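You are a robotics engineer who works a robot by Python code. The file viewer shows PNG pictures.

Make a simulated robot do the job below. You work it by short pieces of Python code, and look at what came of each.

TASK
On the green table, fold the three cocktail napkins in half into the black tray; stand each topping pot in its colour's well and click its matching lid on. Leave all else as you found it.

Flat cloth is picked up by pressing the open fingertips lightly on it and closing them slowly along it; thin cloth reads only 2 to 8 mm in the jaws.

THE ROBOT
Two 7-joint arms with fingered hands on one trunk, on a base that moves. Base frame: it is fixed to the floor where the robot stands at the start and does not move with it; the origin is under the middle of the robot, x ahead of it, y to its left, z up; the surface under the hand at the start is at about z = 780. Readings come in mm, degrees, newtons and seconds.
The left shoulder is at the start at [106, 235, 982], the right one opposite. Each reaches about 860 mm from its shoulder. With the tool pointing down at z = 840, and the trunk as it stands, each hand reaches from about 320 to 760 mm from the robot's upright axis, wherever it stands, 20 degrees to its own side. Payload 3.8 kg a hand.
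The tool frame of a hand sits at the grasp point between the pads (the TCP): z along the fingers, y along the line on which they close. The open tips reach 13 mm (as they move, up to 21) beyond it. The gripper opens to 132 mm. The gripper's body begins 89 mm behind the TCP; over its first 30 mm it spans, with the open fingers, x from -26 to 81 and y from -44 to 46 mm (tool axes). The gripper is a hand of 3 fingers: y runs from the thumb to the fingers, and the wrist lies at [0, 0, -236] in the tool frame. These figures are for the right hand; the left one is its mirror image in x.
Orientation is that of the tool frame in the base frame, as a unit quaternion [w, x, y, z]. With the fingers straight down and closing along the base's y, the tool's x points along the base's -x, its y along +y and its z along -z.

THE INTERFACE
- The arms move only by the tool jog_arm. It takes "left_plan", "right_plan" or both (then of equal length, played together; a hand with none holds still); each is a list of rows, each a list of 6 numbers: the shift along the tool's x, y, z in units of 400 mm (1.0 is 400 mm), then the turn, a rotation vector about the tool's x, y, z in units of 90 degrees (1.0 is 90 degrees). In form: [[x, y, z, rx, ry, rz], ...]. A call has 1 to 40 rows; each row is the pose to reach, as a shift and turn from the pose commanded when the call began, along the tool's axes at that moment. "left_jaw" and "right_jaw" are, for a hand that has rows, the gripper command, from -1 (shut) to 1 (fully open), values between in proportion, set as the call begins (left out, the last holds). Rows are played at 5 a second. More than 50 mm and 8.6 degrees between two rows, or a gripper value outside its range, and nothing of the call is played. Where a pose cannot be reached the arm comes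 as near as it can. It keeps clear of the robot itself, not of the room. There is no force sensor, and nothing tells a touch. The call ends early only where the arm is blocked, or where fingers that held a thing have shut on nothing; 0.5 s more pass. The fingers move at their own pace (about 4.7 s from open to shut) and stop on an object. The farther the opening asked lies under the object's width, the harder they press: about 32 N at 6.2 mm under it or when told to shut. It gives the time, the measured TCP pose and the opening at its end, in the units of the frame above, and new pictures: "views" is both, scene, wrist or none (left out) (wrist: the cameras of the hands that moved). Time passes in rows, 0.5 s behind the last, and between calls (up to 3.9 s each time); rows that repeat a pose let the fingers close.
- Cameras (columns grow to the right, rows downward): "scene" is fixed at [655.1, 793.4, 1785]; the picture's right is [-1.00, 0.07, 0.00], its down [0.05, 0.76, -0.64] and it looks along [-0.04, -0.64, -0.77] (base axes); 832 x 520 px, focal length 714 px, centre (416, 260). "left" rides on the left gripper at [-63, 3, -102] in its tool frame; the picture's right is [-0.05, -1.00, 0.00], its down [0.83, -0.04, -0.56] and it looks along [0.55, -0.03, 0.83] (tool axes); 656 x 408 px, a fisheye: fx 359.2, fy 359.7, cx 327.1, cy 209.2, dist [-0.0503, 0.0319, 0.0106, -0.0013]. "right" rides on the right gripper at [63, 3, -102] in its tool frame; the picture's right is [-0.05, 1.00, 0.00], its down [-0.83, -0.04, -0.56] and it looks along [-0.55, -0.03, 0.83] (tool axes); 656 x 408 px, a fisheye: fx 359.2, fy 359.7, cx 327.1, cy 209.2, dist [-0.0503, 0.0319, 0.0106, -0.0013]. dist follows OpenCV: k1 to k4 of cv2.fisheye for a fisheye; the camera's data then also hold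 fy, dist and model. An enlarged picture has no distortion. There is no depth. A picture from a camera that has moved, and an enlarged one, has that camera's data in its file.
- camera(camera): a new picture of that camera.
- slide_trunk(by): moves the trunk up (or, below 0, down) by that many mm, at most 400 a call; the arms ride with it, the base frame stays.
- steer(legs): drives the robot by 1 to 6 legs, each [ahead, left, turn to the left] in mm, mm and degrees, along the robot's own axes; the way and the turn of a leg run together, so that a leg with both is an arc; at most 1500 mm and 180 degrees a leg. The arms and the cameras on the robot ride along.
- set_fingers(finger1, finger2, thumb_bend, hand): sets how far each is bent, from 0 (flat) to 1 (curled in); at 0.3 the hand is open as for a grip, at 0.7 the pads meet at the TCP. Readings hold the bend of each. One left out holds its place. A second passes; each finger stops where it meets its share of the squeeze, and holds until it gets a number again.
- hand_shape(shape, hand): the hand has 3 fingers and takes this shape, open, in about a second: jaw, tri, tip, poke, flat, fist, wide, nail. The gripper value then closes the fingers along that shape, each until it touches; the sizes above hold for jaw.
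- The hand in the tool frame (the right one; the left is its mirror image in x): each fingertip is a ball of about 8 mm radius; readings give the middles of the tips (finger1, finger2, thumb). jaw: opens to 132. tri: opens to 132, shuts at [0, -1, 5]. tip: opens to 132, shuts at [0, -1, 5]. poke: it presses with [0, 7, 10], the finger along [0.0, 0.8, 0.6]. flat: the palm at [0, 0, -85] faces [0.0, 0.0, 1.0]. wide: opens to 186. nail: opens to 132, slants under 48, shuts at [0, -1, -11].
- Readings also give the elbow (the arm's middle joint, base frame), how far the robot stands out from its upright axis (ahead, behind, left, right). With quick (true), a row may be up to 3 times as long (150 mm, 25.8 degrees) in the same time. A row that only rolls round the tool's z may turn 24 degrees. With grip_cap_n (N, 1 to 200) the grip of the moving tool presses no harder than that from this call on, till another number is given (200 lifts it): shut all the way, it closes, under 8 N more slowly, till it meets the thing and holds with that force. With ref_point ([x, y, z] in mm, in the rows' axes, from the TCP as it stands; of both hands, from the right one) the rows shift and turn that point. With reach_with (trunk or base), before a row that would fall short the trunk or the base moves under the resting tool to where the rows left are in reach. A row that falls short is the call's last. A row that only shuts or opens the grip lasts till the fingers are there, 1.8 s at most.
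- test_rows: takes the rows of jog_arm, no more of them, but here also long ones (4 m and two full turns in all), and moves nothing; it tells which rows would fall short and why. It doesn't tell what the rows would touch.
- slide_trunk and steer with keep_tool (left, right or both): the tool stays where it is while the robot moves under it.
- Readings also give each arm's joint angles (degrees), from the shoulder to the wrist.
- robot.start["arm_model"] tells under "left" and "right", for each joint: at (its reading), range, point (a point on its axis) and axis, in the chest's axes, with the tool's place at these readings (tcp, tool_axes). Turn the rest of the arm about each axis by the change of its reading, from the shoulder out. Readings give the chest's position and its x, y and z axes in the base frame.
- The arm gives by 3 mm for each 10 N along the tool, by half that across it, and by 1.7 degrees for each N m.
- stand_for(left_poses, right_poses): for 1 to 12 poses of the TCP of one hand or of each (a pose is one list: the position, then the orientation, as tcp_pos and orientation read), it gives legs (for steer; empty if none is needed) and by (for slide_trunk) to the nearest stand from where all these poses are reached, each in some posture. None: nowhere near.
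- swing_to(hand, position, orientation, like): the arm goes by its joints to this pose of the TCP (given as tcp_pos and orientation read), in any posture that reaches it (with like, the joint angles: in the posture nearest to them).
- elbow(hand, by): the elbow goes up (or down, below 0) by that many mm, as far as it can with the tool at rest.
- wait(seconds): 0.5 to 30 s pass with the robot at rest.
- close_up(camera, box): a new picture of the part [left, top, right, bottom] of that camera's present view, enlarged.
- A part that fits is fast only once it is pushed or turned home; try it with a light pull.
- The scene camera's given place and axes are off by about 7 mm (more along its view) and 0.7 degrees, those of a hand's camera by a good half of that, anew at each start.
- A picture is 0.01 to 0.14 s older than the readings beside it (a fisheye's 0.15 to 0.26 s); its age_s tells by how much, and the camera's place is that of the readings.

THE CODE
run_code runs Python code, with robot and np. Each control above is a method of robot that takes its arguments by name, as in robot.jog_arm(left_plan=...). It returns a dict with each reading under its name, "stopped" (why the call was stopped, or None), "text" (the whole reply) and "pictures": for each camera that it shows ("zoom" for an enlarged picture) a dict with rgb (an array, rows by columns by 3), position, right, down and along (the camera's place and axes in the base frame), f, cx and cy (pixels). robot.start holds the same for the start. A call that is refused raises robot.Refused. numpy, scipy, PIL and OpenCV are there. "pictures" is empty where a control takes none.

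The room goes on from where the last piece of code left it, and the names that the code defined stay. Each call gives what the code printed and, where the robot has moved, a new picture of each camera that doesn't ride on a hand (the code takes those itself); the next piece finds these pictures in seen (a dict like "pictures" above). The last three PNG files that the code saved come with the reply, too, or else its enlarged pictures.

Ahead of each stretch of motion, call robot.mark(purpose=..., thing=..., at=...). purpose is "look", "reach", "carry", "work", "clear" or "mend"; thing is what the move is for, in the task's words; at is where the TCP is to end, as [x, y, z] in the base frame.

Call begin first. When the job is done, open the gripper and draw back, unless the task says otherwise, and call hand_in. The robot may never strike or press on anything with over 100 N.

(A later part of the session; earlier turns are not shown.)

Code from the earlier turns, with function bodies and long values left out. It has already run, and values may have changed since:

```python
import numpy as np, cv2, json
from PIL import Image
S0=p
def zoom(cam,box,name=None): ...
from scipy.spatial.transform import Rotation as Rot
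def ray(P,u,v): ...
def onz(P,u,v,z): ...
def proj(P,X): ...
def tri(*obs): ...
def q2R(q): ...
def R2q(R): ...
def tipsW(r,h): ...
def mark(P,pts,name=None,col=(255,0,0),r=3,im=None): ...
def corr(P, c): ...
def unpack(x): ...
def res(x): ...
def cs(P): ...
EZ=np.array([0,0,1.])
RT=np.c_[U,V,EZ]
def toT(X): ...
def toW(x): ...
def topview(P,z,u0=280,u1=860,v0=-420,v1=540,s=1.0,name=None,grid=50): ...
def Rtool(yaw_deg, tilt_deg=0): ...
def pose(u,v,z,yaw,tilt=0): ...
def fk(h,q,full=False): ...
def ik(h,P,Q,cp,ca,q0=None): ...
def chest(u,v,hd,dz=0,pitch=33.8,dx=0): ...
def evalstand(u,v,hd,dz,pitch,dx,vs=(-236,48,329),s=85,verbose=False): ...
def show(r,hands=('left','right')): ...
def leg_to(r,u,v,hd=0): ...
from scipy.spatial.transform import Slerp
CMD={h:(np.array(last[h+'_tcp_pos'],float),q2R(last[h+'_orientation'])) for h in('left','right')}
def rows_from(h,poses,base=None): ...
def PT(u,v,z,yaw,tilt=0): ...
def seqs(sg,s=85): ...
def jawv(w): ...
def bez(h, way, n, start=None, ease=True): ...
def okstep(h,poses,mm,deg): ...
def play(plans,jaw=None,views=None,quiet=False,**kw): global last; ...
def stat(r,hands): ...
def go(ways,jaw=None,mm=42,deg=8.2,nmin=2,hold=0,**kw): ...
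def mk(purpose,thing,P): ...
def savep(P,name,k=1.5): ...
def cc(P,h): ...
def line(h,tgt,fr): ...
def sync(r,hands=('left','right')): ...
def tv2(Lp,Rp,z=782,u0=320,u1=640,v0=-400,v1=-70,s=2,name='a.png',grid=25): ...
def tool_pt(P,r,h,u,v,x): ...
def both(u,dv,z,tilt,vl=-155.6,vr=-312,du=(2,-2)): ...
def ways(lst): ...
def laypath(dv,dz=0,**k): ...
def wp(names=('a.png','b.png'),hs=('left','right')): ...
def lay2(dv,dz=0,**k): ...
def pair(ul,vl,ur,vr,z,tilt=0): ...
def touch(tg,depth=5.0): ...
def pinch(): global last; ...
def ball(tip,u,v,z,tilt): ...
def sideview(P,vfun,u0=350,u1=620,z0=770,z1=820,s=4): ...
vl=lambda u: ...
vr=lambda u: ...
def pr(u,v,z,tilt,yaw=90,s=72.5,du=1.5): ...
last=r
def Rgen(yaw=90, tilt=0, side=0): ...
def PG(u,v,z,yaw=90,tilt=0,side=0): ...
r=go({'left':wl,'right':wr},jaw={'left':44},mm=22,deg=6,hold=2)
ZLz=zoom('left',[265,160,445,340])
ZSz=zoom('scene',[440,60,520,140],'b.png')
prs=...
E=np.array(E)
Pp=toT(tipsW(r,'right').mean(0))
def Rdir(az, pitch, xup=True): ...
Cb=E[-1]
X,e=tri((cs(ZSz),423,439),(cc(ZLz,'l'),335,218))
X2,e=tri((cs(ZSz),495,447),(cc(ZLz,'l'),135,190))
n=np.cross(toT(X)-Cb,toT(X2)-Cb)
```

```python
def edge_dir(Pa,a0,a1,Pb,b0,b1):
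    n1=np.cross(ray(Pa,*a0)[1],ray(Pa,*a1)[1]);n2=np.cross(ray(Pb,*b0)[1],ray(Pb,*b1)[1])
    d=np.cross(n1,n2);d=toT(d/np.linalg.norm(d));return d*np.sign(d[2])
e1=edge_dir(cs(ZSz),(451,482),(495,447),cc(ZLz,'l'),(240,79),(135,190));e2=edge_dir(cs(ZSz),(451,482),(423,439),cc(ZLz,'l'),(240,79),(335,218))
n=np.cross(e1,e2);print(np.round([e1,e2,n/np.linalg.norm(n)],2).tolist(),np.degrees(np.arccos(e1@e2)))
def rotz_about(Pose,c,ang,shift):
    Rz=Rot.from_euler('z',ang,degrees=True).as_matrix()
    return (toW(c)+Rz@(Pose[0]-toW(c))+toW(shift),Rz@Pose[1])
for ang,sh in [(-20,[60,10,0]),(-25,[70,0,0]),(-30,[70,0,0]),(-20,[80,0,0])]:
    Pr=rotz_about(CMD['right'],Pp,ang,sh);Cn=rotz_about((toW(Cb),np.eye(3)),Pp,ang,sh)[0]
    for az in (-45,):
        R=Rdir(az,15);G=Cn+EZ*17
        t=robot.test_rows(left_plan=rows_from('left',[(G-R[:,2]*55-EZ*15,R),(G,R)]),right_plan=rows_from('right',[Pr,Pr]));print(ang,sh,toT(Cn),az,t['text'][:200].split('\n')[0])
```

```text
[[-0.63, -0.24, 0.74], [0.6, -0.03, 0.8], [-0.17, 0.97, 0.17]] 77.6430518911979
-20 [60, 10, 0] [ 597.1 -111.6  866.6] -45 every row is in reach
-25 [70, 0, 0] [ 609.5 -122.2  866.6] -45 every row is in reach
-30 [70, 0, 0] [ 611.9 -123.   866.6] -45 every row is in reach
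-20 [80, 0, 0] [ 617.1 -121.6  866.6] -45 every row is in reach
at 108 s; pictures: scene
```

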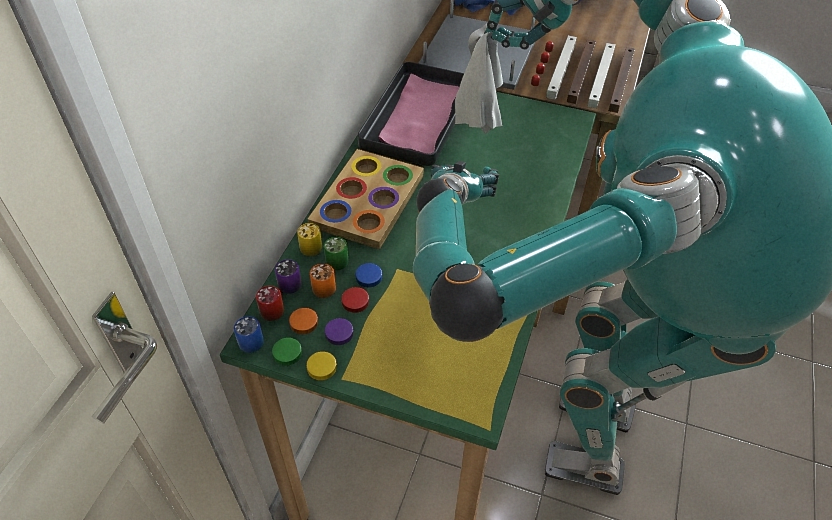

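```python
ang,sh=-30,[65,10,0]
Pr=rotz_about(CMD['right'],Pp,ang,sh);Cn=rotz_about((toW(Cb),np.eye(3)),Pp,ang,sh)[0]
R=Rdir(-45,15);G=Cn+EZ*17
mk('mend','white cocktail napkin',G)
r=go({'left':[(G-R[:,2]*62-EZ*22,R)],'right':[Pr]},mm=18,deg=5,hold=2)
print(toT(r['left_elbow']),toT(r['right_elbow']))
```

```text
t110.8 left T [564.6 -70.6 876.8] err [ 0.   0.  -0.9] ang [ 0.1 -0.2 -0.2] w 43.9 tips [[-11.8, 30.2, 5.0], [12.7, 29.5, 5.6], [-0.2, -31.2, 4.1]] q [115.0, 47.4, -116.4, 137.1, -22.3, -70.3, 28.1]
t110.8 right T [ 587.5 -133.3 1064.2] err [ 1.1  0.8 -0.8] ang [0.1 0.1 0.1] w 6.6 tips [[12.6, -8.8, -7.0], [-12.2, -16.3, -8.5], [-0.6, -23.8, 5.2]] q [145.5, 56.1, -85.2, 121.9, 88.8, -103.7, -58.1]
[ 508.   317.2 1104. ] [ 449.2 -354.9 1274.1]
at 111 s; pictures: scene
```

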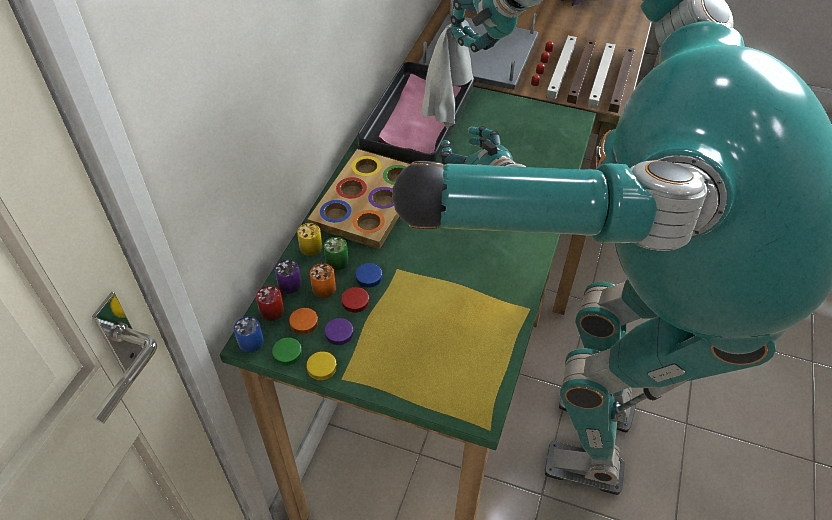

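```python
Lp=robot.camera(camera='left')['pictures']['left'];savep(Lp,'a.png')
c=proj(cs(S0),Cn)[0];print(c,proj(cc(Lp,'l'),Cn))
ZSz=zoom('scene',[int(c[0])-50,int(c[1])-50,int(c[0])+50,int(c[1])+40],'b.png')
ZLz=zoom('left',[240,140,420,320],'c.png')
```

```text
[445.2 127.7] [[324.  141.4]]
at 112 s; pictures: a.png, b.png, c.png
```

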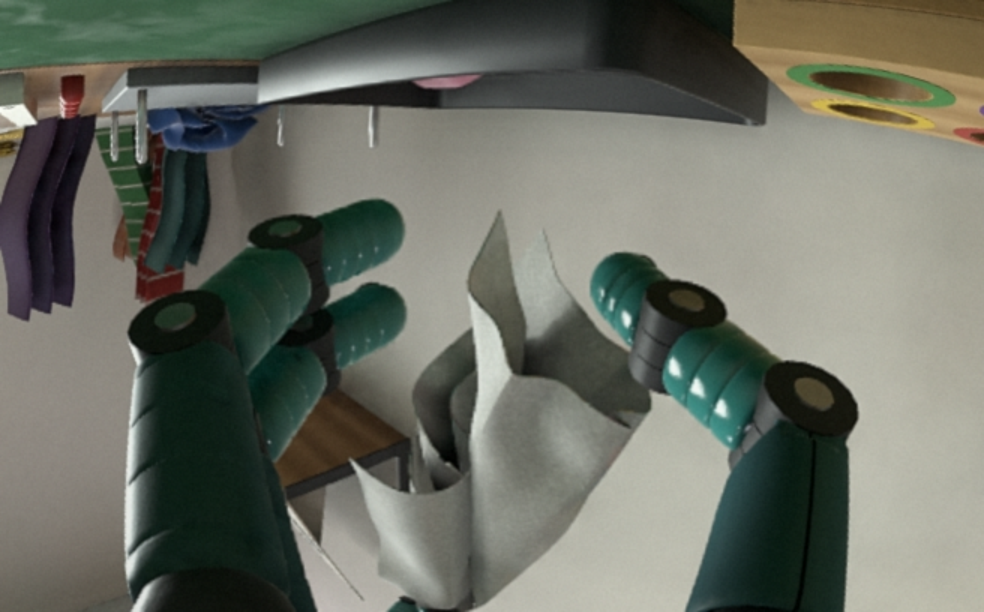

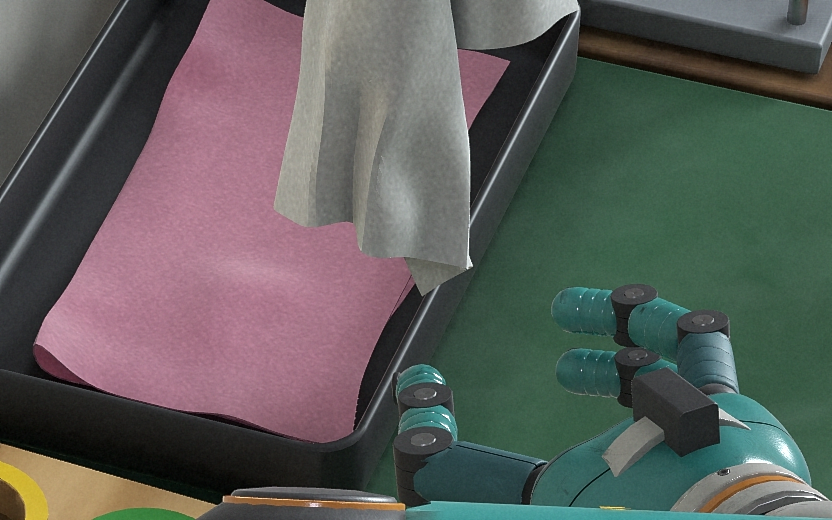

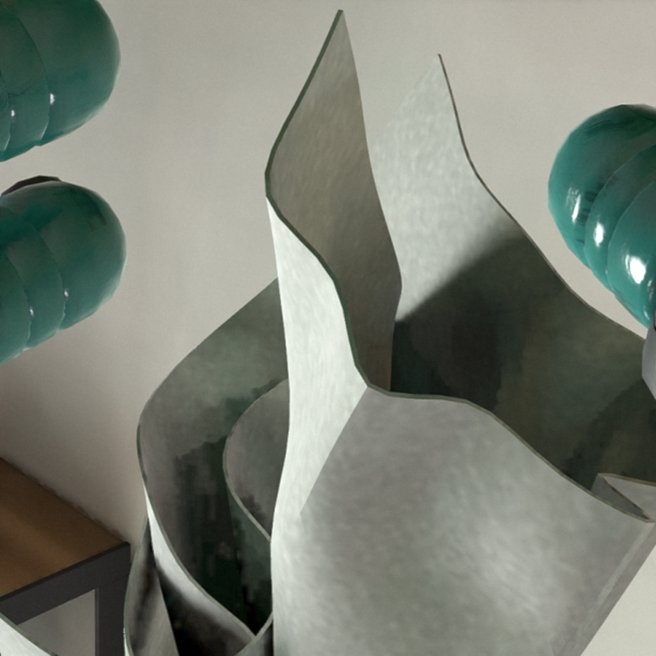

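```python
def inT(X,h): return CMD[h][1].T@(X-np.array(last[h+'_tcp_pos']))
pts={}
for nm,a,b in [('Cb',(423,296),(341,9)),('Ca',(274,208),(440,54)),('k1',(473,266),(267,195)),('k2',(466,270),(368,385))]:
    X,e=tri((cs(ZSz),*a),(cc(ZLz,'l'),*b));pts[nm]=X;print(nm,toT(X),e,'tool',inT(X,'left'))
# scene check with the left fingertips
print(proj(cs(ZSz),tipsW(last,'left')))
print(proj(cc(ZLz,'l'),tipsW(last,'left')))
```

```text
Cb [ 605.9 -108.7  866.6] [2.9, 2.9] tool [ 4.7 -2.3 56.8]
Ca [ 663.5 -129.7  878.6] [2.9, 2.9] tool [ 30.6 -28.1 107.5]
k1 [ 587.5 -103.3  889. ] [3.0, 3.0] tool [22.   6.9 34.8]
k2 [583.2 -79.5 906.6] [2.6, 2.6] tool [33.8 -6.9 11.1]
[[572.4 373. ]
 [565.9 307.9]
 [412.3 392.3]]
[[ -4.5  56.1]
 [ 23.8 263.1]
 [608.3 194.1]]
at 112 s; pictures: none, as the robot has not moved
```

```python
R=CMD['left'][1];G=np.array(last['left_tcp_pos'])+R@np.array([22,0,48.5])
mk('mend','white cocktail napkin',G)
r=go({'left':[(G,R)]},mm=12)
r=play({'left':[CMD['left']]*9},jaw=0)
if r['stopped']: sync(r)
Lp=robot.camera(camera='left')['pictures']['left'];savep(Lp,'a.png')
ZSz=zoom('scene',[int(c[0])-50,int(c[1])-50,int(c[0])+50,int(c[1])+40],'b.png')
ZLz=zoom('left',[240,100,420,280],'c.png')
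```

```text
t113.3 left T [ 601.6 -108.6  885. ] err [-0.2 -0.8 -0.5] ang [ 0.  -0.1 -0.3] w 43.9 tips [[-11.8, 30.2, 5.0], [12.7, 29.5, 5.6], [-0.2, -31.2, 4.1]] q [117.9, 43.1, -112.8, 128.3, -16.5, -64.4, 29.5]
t117.2 left T [ 601.8 -107.9  884.9] err [ 0.1 -0.2 -0.6] ang [ 0.  -0.2 -0.2] w 0.0 tips [[-12.2, 1.8, 4.1], [12.2, 4.6, 4.9], [0.6, -2.0, 3.0]] q [117.9, 43.2, -112.9, 128.3, -16.6, -64.3, 29.5]
at 118 s; pictures: scene, a.png, b.png, c.png
```

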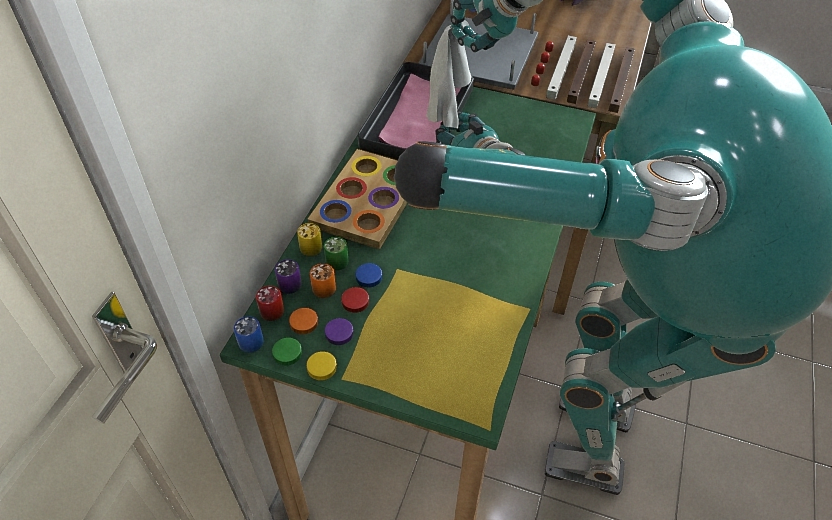

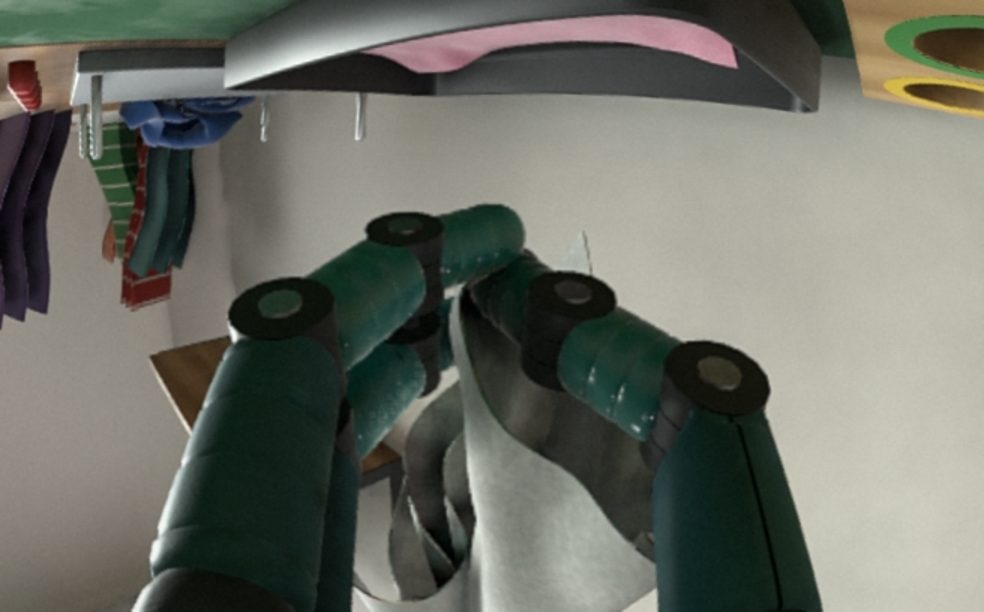

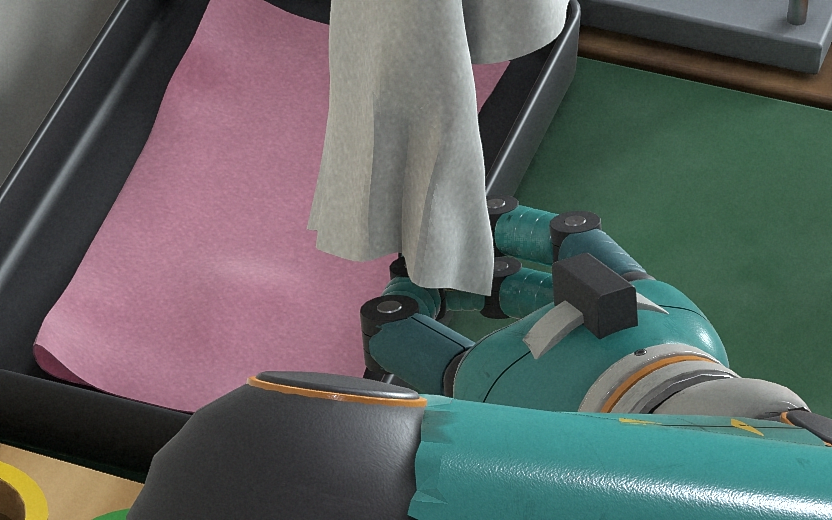

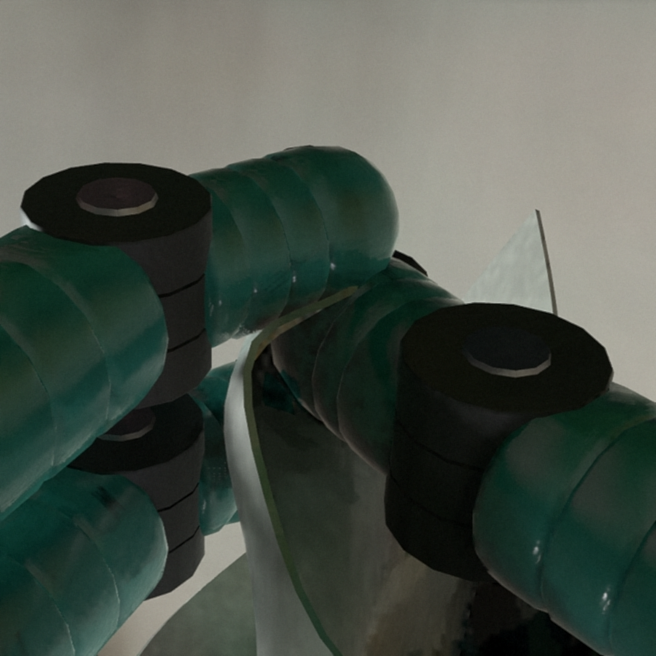

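```python
def slerpR(A,B,f): return Slerp([0,1],Rot.from_matrix([A,B]))(f).as_matrix()
RL=Rtool(90,45);RR=Rtool(90,25)
wl=[(toW([590,-60,940]),slerpR(CMD['left'][1],RL,.35)),(toW([572,-20,1030]),slerpR(CMD['left'][1],RL,.75)),(toW([560,-20,1115]),RL)]
wr=[(toW([570,-190,1050]),slerpR(CMD['right'][1],RR,.4)),(toW([555,-205,1020]),slerpR(CMD['right'][1],RR,.8)),(toW([545,-170,985]),RR)]
pl={h:bez(h,w,24) for h,w in (('left',wl),('right',wr))}
print([round(float(np.linalg.norm(a[0]-(b[0]+b[1]@np.array([0,-17,-2]))))) for a,b in zip(pl['left'],pl['right'])])
t=robot.test_rows(left_plan=rows_from('left',pl['left']),right_plan=rows_from('right',pl['right']));print(t['text'])
```

```text
[193, 191, 189, 186, 184, 182, 180, 179, 178, 178, 179, 180, 183, 185, 186, 186, 186, 185, 186, 186, 188, 189, 191, 193]
every row is in reach
left fingertips at the last pose, as now bent (base frame): [[514.0, -224.0, 1110.0], [504.0, -246.0, 1108.0], [512.0, -236.0, 1114.0]]
right fingertips at the last pose, as now bent (base frame): [[439.0, -381.0, 995.0], [453.0, -361.0, 998.0], [461.0, -377.0, 990.0]]
at 118 s; pictures: scene
```

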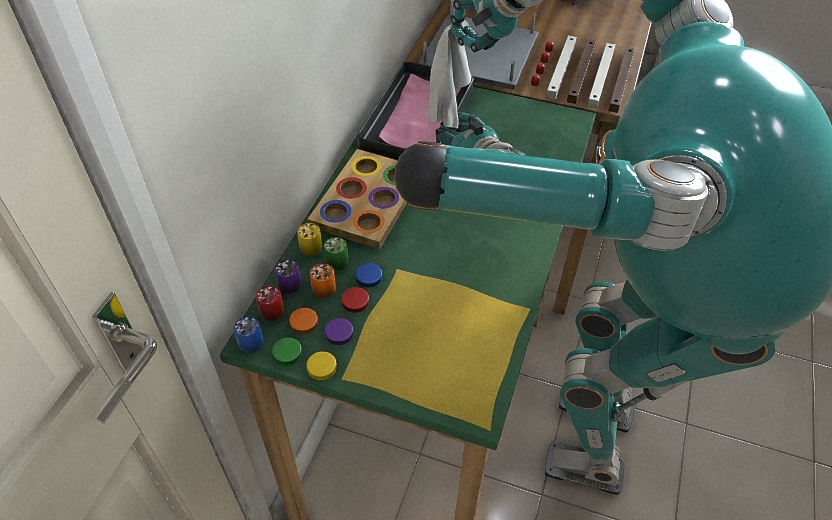

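```python
mk('mend','white cocktail napkin',wl[-1][0])
r=play(pl)
print(toT(r['left_elbow']),toT(r['right_elbow']))
Lp,Rp=wp()
```

```text
t122.8 left T [ 558.9  -20.2 1114.5] err [-1.1 -0.2 -0.5] ang [ 0.1 -0.2 -0.2] w 0.0 tips [[-12.0, 3.0, 4.7], [12.0, 4.9, 5.2], [0.7, -1.4, 1.7]] q [159.9, 49.3, -87.8, 122.0, 89.0, -86.4, -74.1]
t122.8 right T [ 546.7 -169.1  984. ] err [ 1.7  0.9 -1. ] ang [ 0.2 -0.   0.2] w 6.6 tips [[12.6, -8.8, -7.0], [-12.2, -16.3, -8.5], [-0.6, -23.8, 5.2]] q [132.8, 77.5, -81.4, 137.8, 89.5, -83.0, -89.6]
[ 415.7  272.9 1333. ] [ 407.7 -465.6 1218.9]
at 124 s; pictures: scene, a.png, b.png
```

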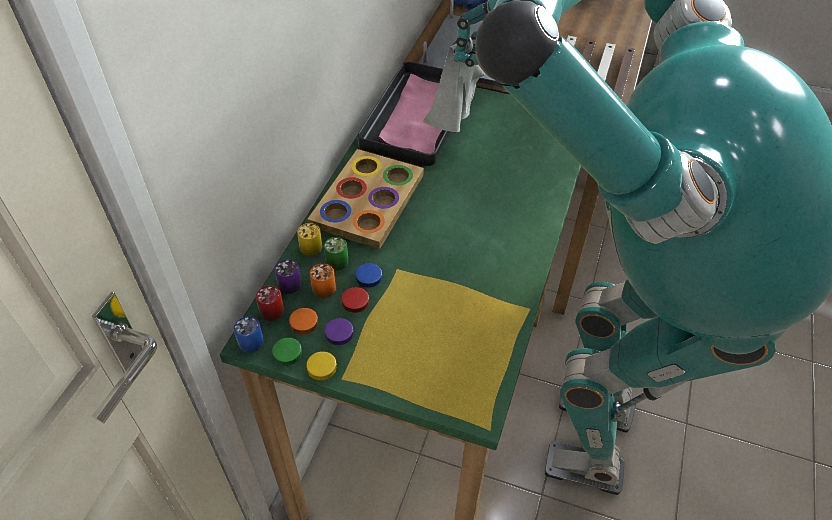

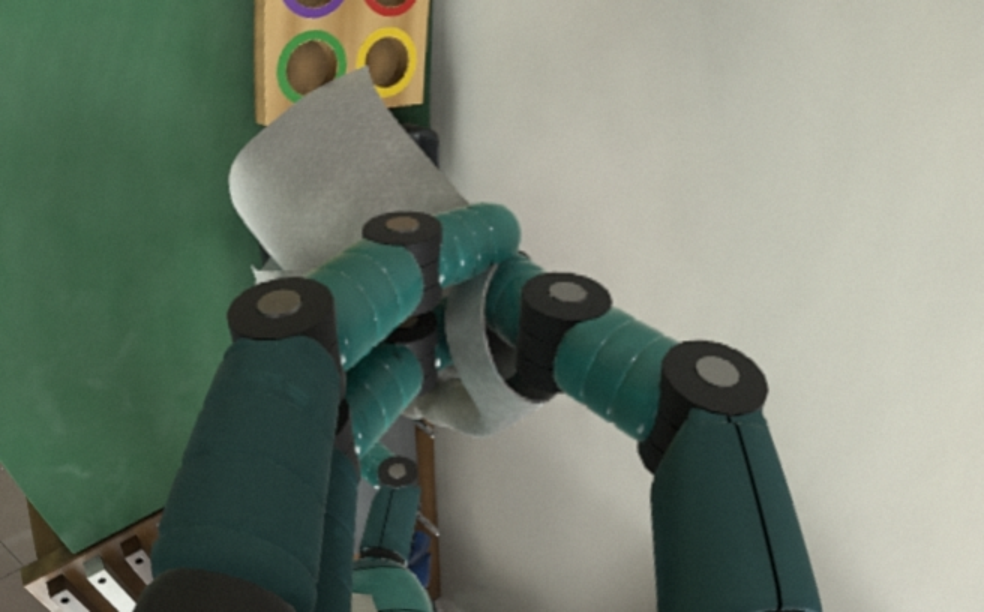

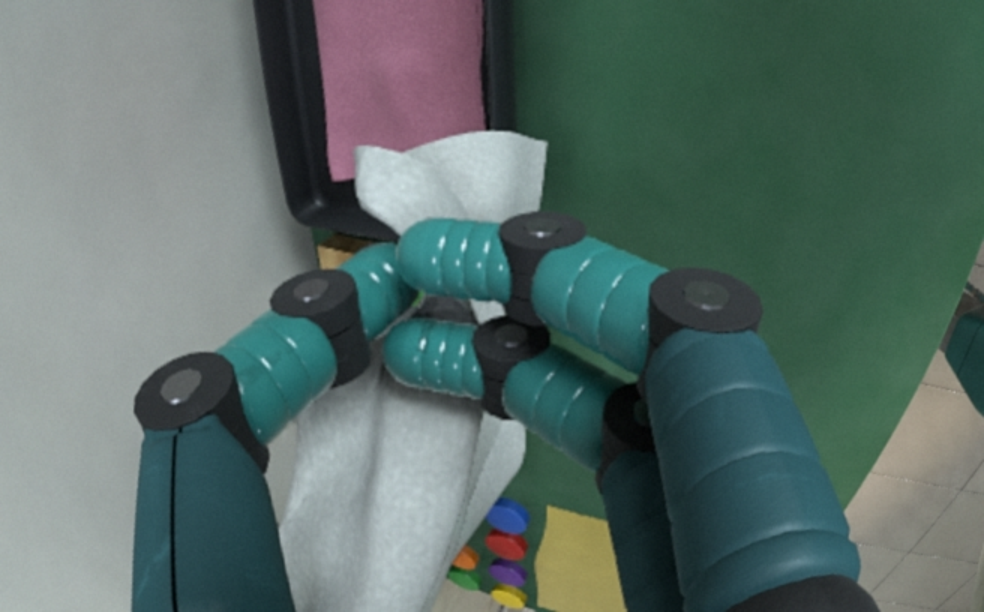

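```python
RR2=Rdir(70,20,False)
wr=[(toW([540,-195,985]),CMD['right'][1]),(toW([520,-205,945]),slerpR(CMD['right'][1],RR2,.5)),(toW([510,-165,885]),RR2)]
t=robot.test_rows(right_plan=rows_from('right',wr));print(t['text'])
mk('mend','white cocktail napkin',wr[-1][0])
pl=[CMD['right']]*4+bez('right',wr,18)
r=play({'right':pl},jaw=44)
print(toT(r['right_elbow']))
```

```text
every row is in reach
right fingertips at the last pose, as now bent (base frame): [[407.0, -363.0, 876.0], [417.0, -363.0, 898.0], [429.0, -362.0, 883.0]]
t130.9 right T [ 511.2 -164.7  884.5] err [ 1.2  0.3 -0.5] ang [-0.   0.2  0.1] w 43.1 tips [[12.0, 29.3, 5.2], [-11.5, 30.3, 4.3], [-0.1, -31.4, 5.2]] q [15.0, 58.4, 6.0, 133.2, 102.6, -48.1, -132.8]
[ 192.7 -532.1  894.9]
at 131 s; pictures: scene
```

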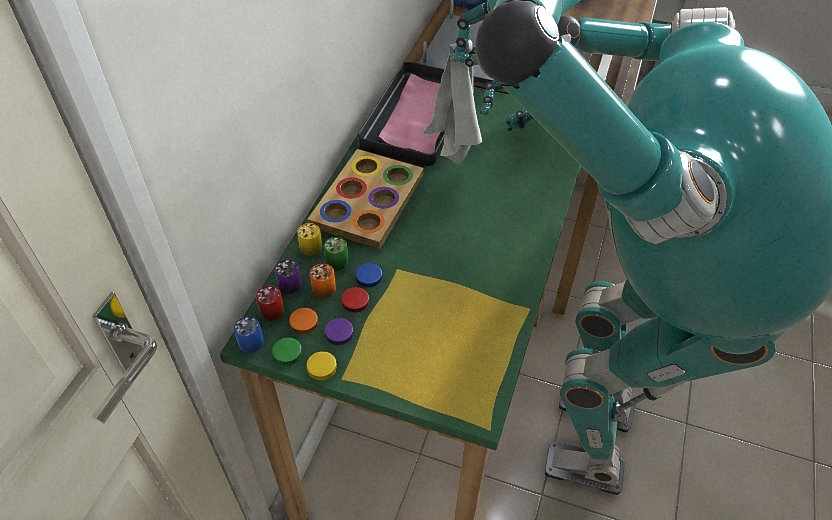

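```python
Lp,Rp=wp();Zs=zoom('scene',[400,30,560,230],'c.png');
```

```text
at 132 s; pictures: a.png, b.png, c.png
```

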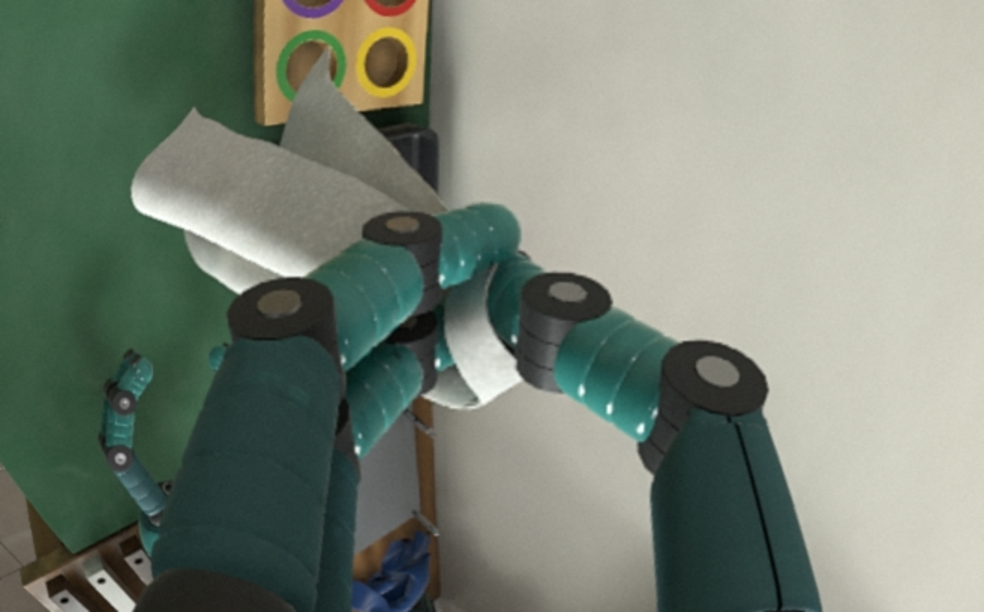

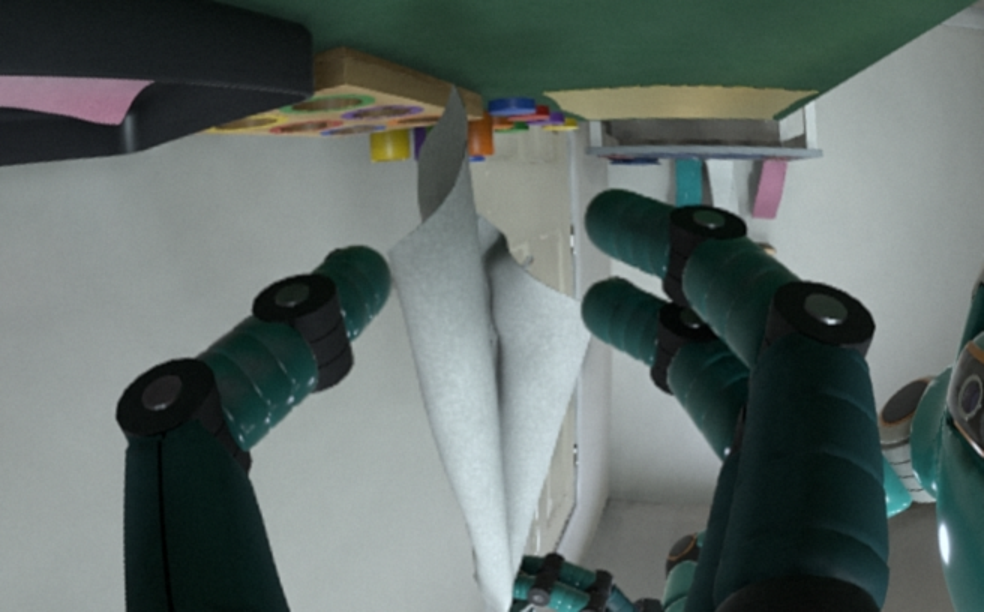

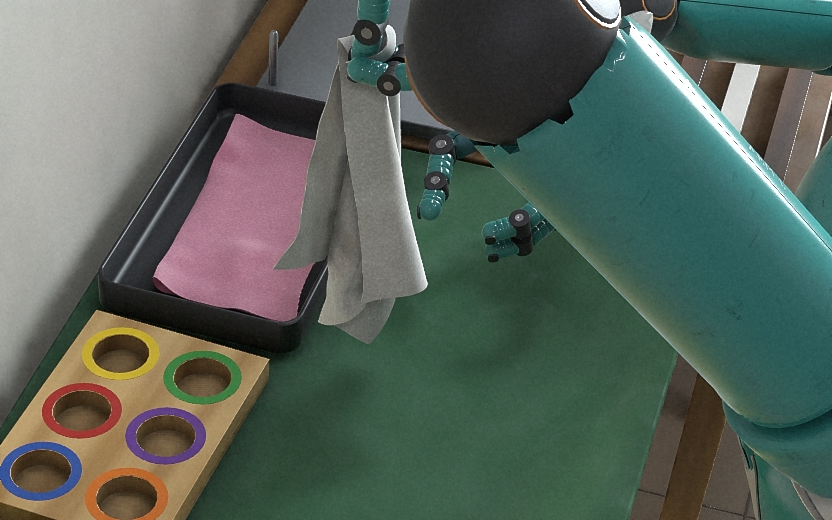

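```python
ZSz=zoom('scene',[410,95,495,170],'a.png');ZLz=zoom('left',[75,20,320,220],'b.png');ZRz=zoom('right',[220,40,420,300],'c.png')
for nm,a,b in [('C2',(274,268),(326,55)),('C4',(363,303),(195,108))]:
    X,e=tri((cs(Zs),*a),(cc(Lp,'l'),b[0]/1.5,b[1]/1.5));print(nm,toT(X),e,proj(cc(ZRz,'r'),X),np.linalg.norm(X-CMD['left'][0]))
```

```text
C2 [607.9  18.3 954.7] [1.3, 1.3] [[298.7 476.5]] 171.59863893992042
C4 [548.    0.6 926.4] [2.5, 2.5] [[426.3 422.4]] 190.14292327533943
at 132 s; pictures: a.png, b.png, c.png
```

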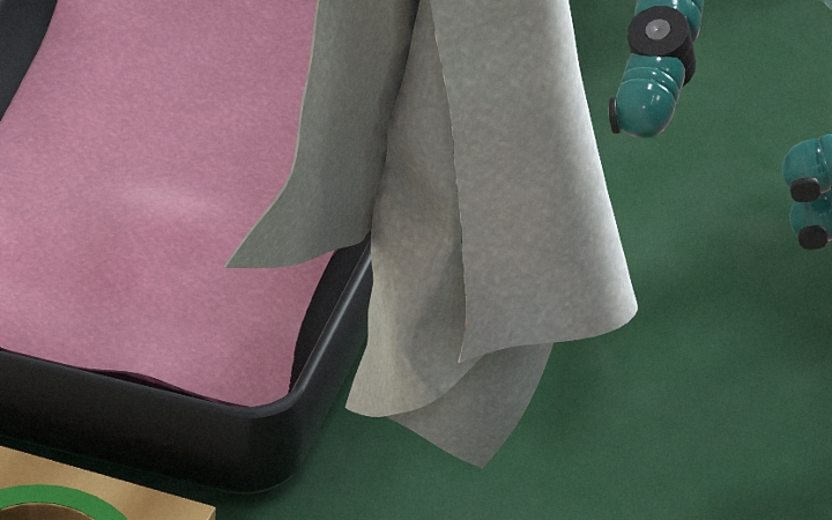

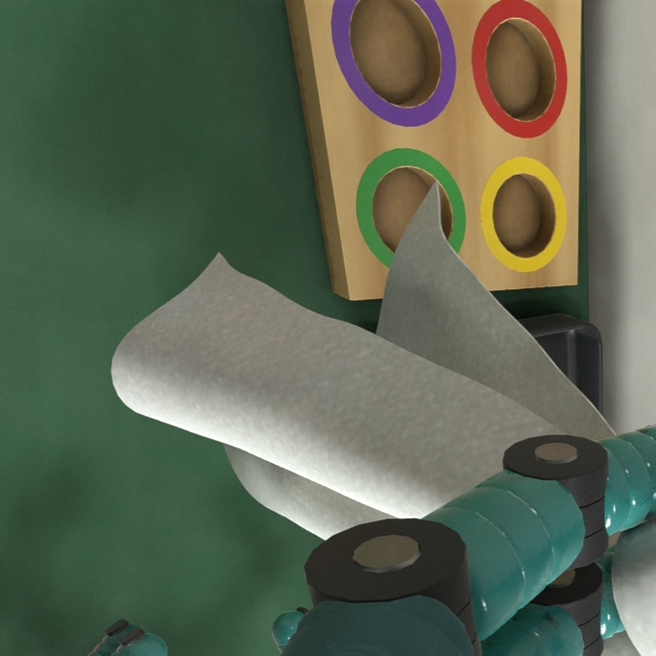

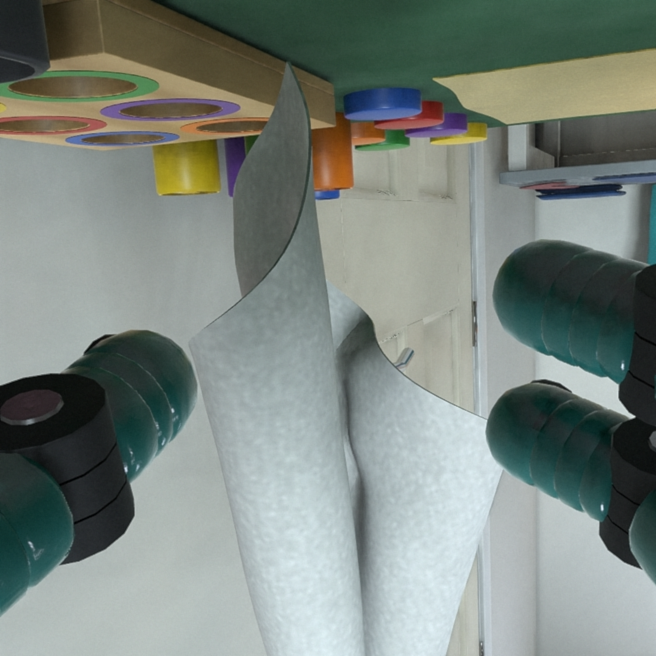

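```python
C2=np.array([607.9,18.3,954.7]);piv=toT(CMD['left'][0])
ang=-110
wl=[rotz_about(CMD['left'],piv,ang*f,[0,0,0]) for f in (.5,1)]
Cn=rotz_about((toW(C2),np.eye(3)),piv,ang,[0,0,0])[0];print(toT(Cn))
RR3=Rdir(88,15,False)
wr=[(Cn-RR3[:,2]*75-EZ*5,RR3)]
t=robot.test_rows(left_plan=rows_from('left',bez('left',wl,20)),right_plan=rows_from('right',bez('right',wr,20)));print(t['text'])
if t['text'].startswith('every'):
    mk('mend','white cocktail napkin',Cn)
    r=go({'left':wl,'right':wr},mm=20,deg=7,hold=2);print(toT(r['left_elbow']),toT(r['right_elbow']))
```

```text
[579.6 -78.1 954.7]
left hand would fall short: row 14, 15, 16, 17, 18, 19, 20 (row 14: joint 7 at its end (1 is at the shoulder); short by 0.0 mm and 3.0 degrees; another posture of the arm reaches the last pose; with reach_with the robot looks for a place from which the rows are in reach)
left fingertips at the last pose, as now bent (base frame): [[516.0, -244.0, 1109.0], [499.0, -227.0, 1107.0], [507.0, -236.0, 1114.0]]
right fingertips at the last pose, as now bent (base frame): [[449.0, -348.0, 956.0], [452.0, -342.0, 979.0], [506.0, -370.0, 967.0]]
at 132 s; pictures: scene
```

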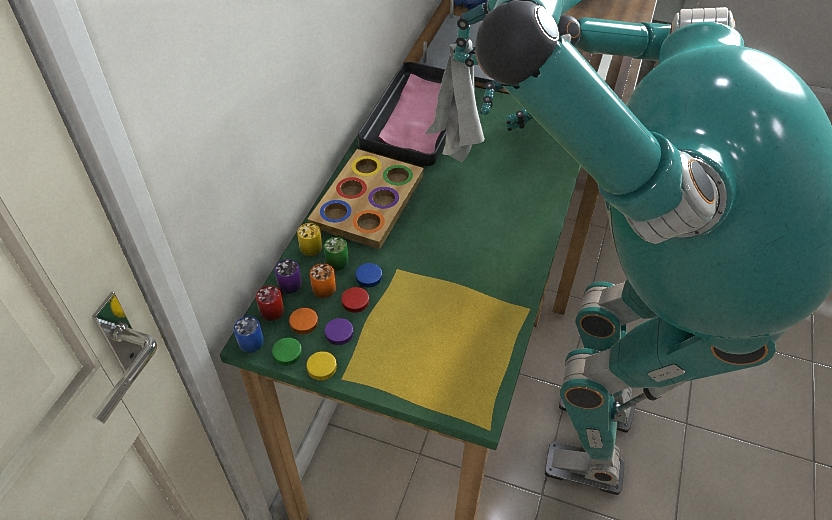

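```python
Lp,Rp=wp();c=proj(cs(S0),Cn)[0];Zs=zoom('scene',[int(c[0])-60,max(0,int(c[1])-50),int(c[0])+60,int(c[1])+70],'c.png');
print(proj(cc(Rp,'r'),Cn)*1.5,proj(cc(Lp,'l'),Cn)*1.5,proj(cs(Zs),Cn))
```

```text
[[427.5 402.9]] [[287.1 254. ]] [[417.5 216.8]]
at 132 s; pictures: a.png, b.png, c.png
```

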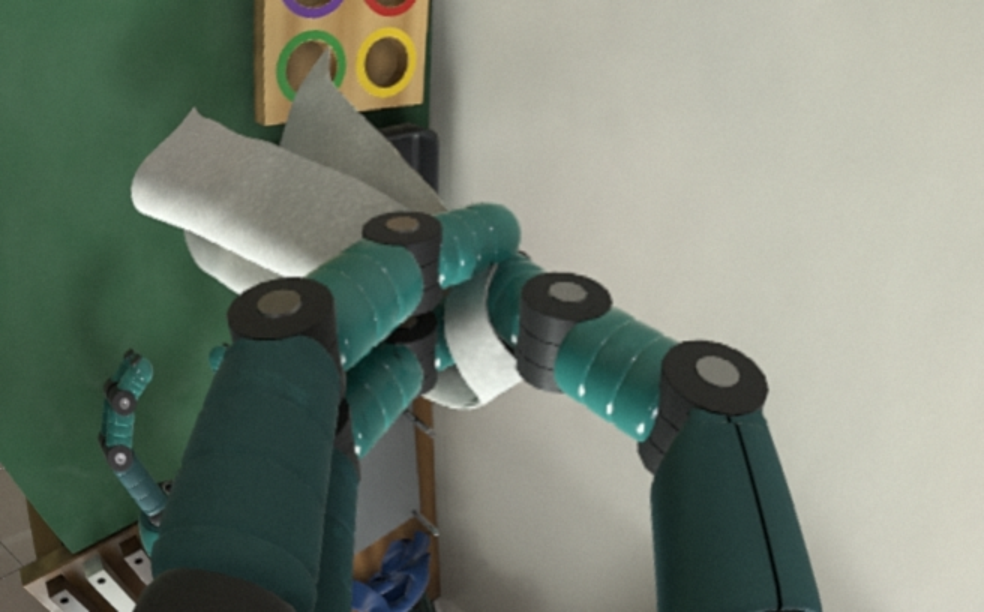

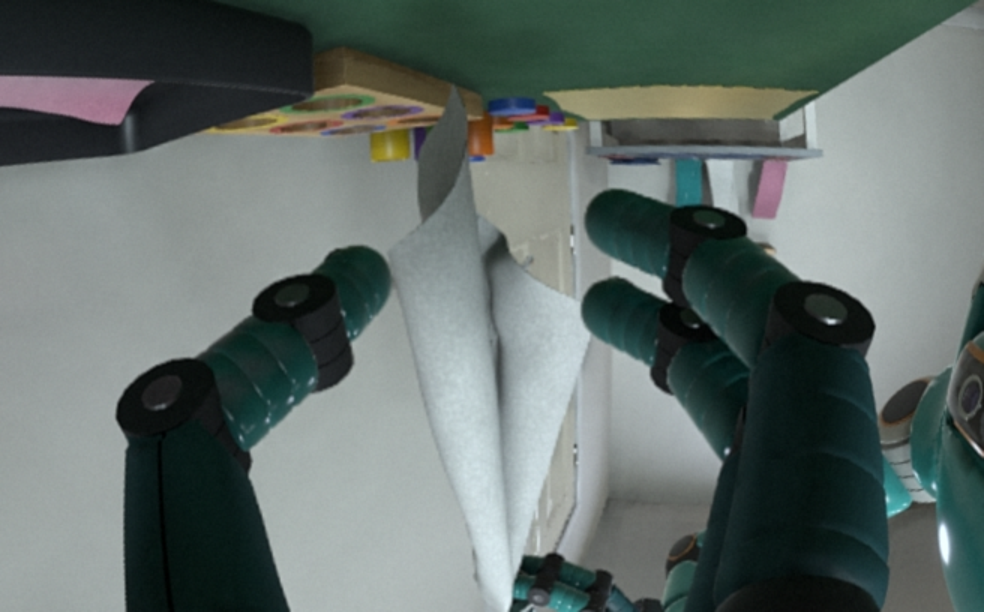

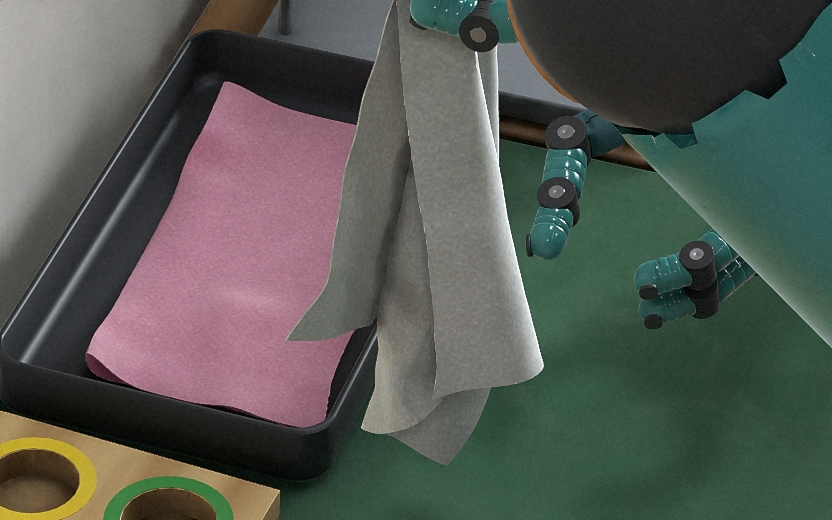

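```python
for ang,sh,az in [(-80,[-45,0,0],115),(-75,[-45,0,0],120),(-70,[-50,0,0],125),(-65,[-55,0,0],128)]:
    wl=[rotz_about(CMD['left'],piv,ang*f,np.array(sh)*f**2) for f in (.5,1)]
    Cn=rotz_about((toW(C2),np.eye(3)),piv,ang,sh)[0]
    RR3=Rdir(az,15,False)
    wr=[(Cn-RR3[:,2]*65-EZ*5,RR3)]
    t=robot.test_rows(left_plan=rows_from('left',bez('left',wl,20)+[wl[-1]]),right_plan=rows_from('right',bez('right',wr,20)+[(Cn+RR3[:,2]*15,RR3)]));print(ang,toT(Cn),toT(wr[0][0]-RR3[:,2]*236),t['text'].split('\n')[0][:200])
    if t['text'].startswith('every'): break
```

```text
-80 [561.  -60.5 954.7] [ 683.9 -324.  1027.6] every row is in reach
at 132 s; pictures: scene
```

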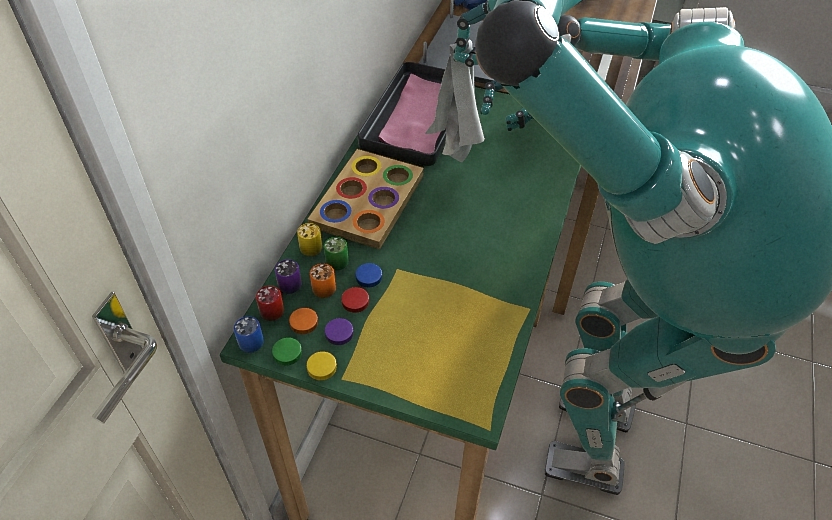

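```python
mk('mend','white cocktail napkin',Cn)
r=go({'left':wl,'right':wr},mm=20,deg=6,hold=2);print(toT(r['left_elbow']),toT(r['right_elbow']))
```

```text
t135.7 left T [ 514.7  -20.4 1114.5] err [-0.3 -0.4 -0.5] ang [ 0.  -0.3 -0. ] w 0.0 tips [[-12.0, 3.0, 4.7], [12.0, 3.8, 6.1], [0.7, -1.4, 1.7]] q [113.0, 68.4, -43.6, 122.5, 111.5, -67.2, -172.4]
t135.7 right T [ 589.2 -116.8  965.7] err [ 1.6  0.6 -0.8] ang [-0.2 -0.  -0.1] w 43.1 tips [[12.0, 29.3, 5.2], [-11.5, 30.3, 4.3], [-0.6, -31.1, 3.8]] q [67.3, 47.2, -15.4, 84.9, 129.2, -94.2, -157.0]
[ 447.5  414.3 1157.7] [ 423.9 -428.7  926. ]
at 136 s; pictures: scene
```

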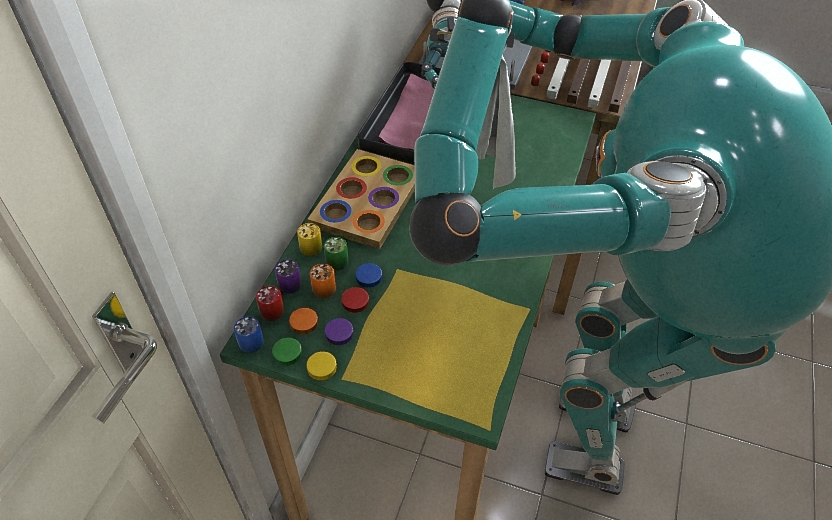

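```python
Lp,Rp=wp();c=proj(cs(S0),Cn)[0];Zs=zoom('scene',[int(c[0])-60,max(0,int(c[1])-50),int(c[0])+60,int(c[1])+70],'c.png');
print(proj(cc(Rp,'r'),Cn)*1.5,proj(cc(Lp,'l'),Cn)*1.5,proj(cs(Zs),Cn))
```

```text
[[501.2 203.3]] [[322.8  52.1]] [[416.4 219.2]]
at 137 s; pictures: a.png, b.png, c.png
```

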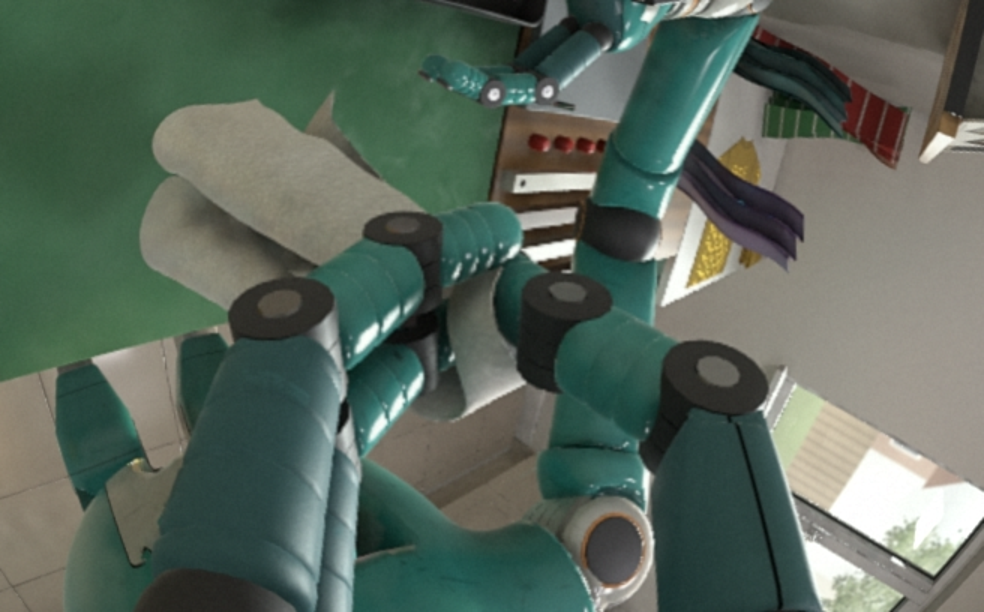

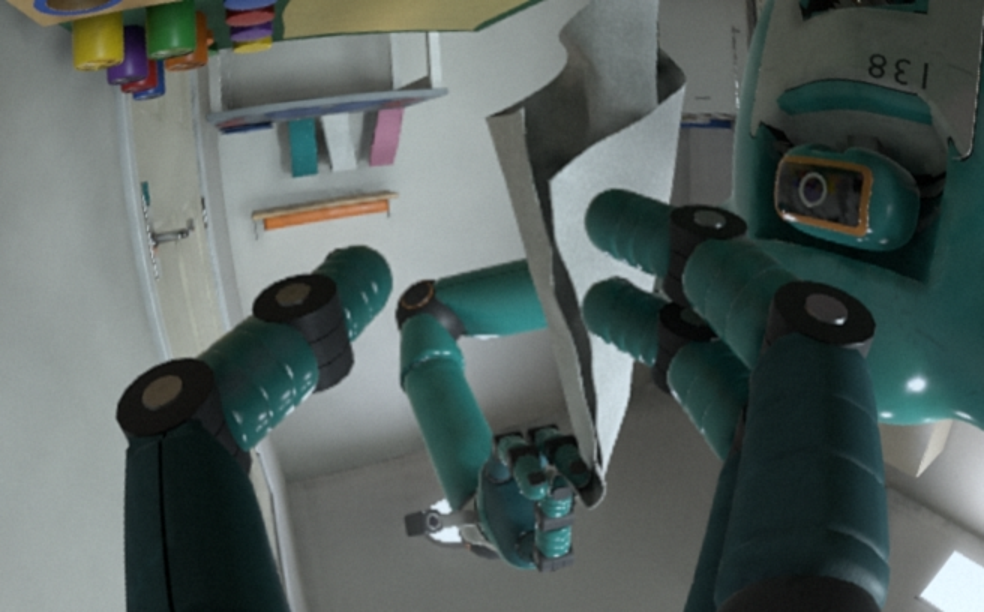

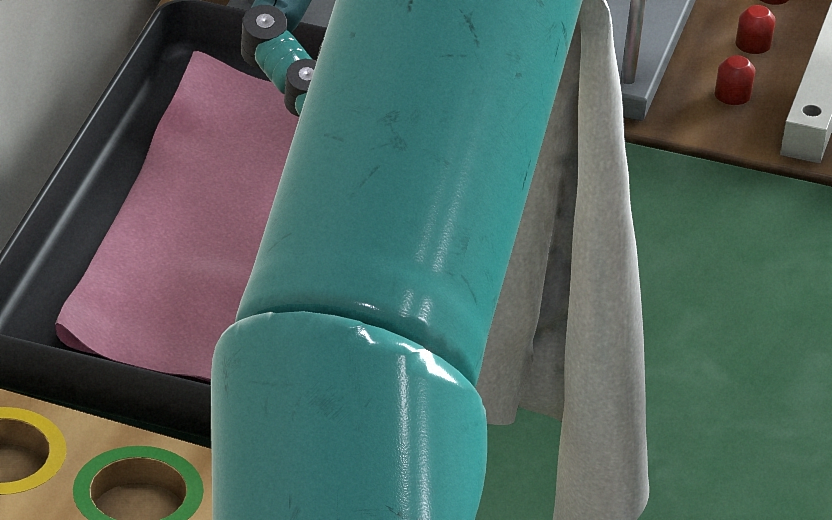

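```python
ZLz=zoom('left',[150,0,350,140],'a.png');ZRz=zoom('right',[290,20,470,200],'b.png')
X,e=tri((cc(Rp,'r'),487/1.5,118/1.5),(cc(Lp,'l'),333/1.5,90/1.5));print(toT(X),e,inT(X,'right'))
print(proj(cc(ZLz,'l'),tipsW(last,'right')),proj(cc(ZLz,'l'),X),proj(cc(ZRz,'r'),X))
```

```text
[554.4 -74.2 931. ] [15.4, 15.4] [19.8 13.5 60.5]
[[471.1 286.1]
 [511.1 307. ]
 [441.5  19.1]] [[259.1 277.2]] [[226.9 296.6]]
at 137 s; pictures: a.png, b.png
```

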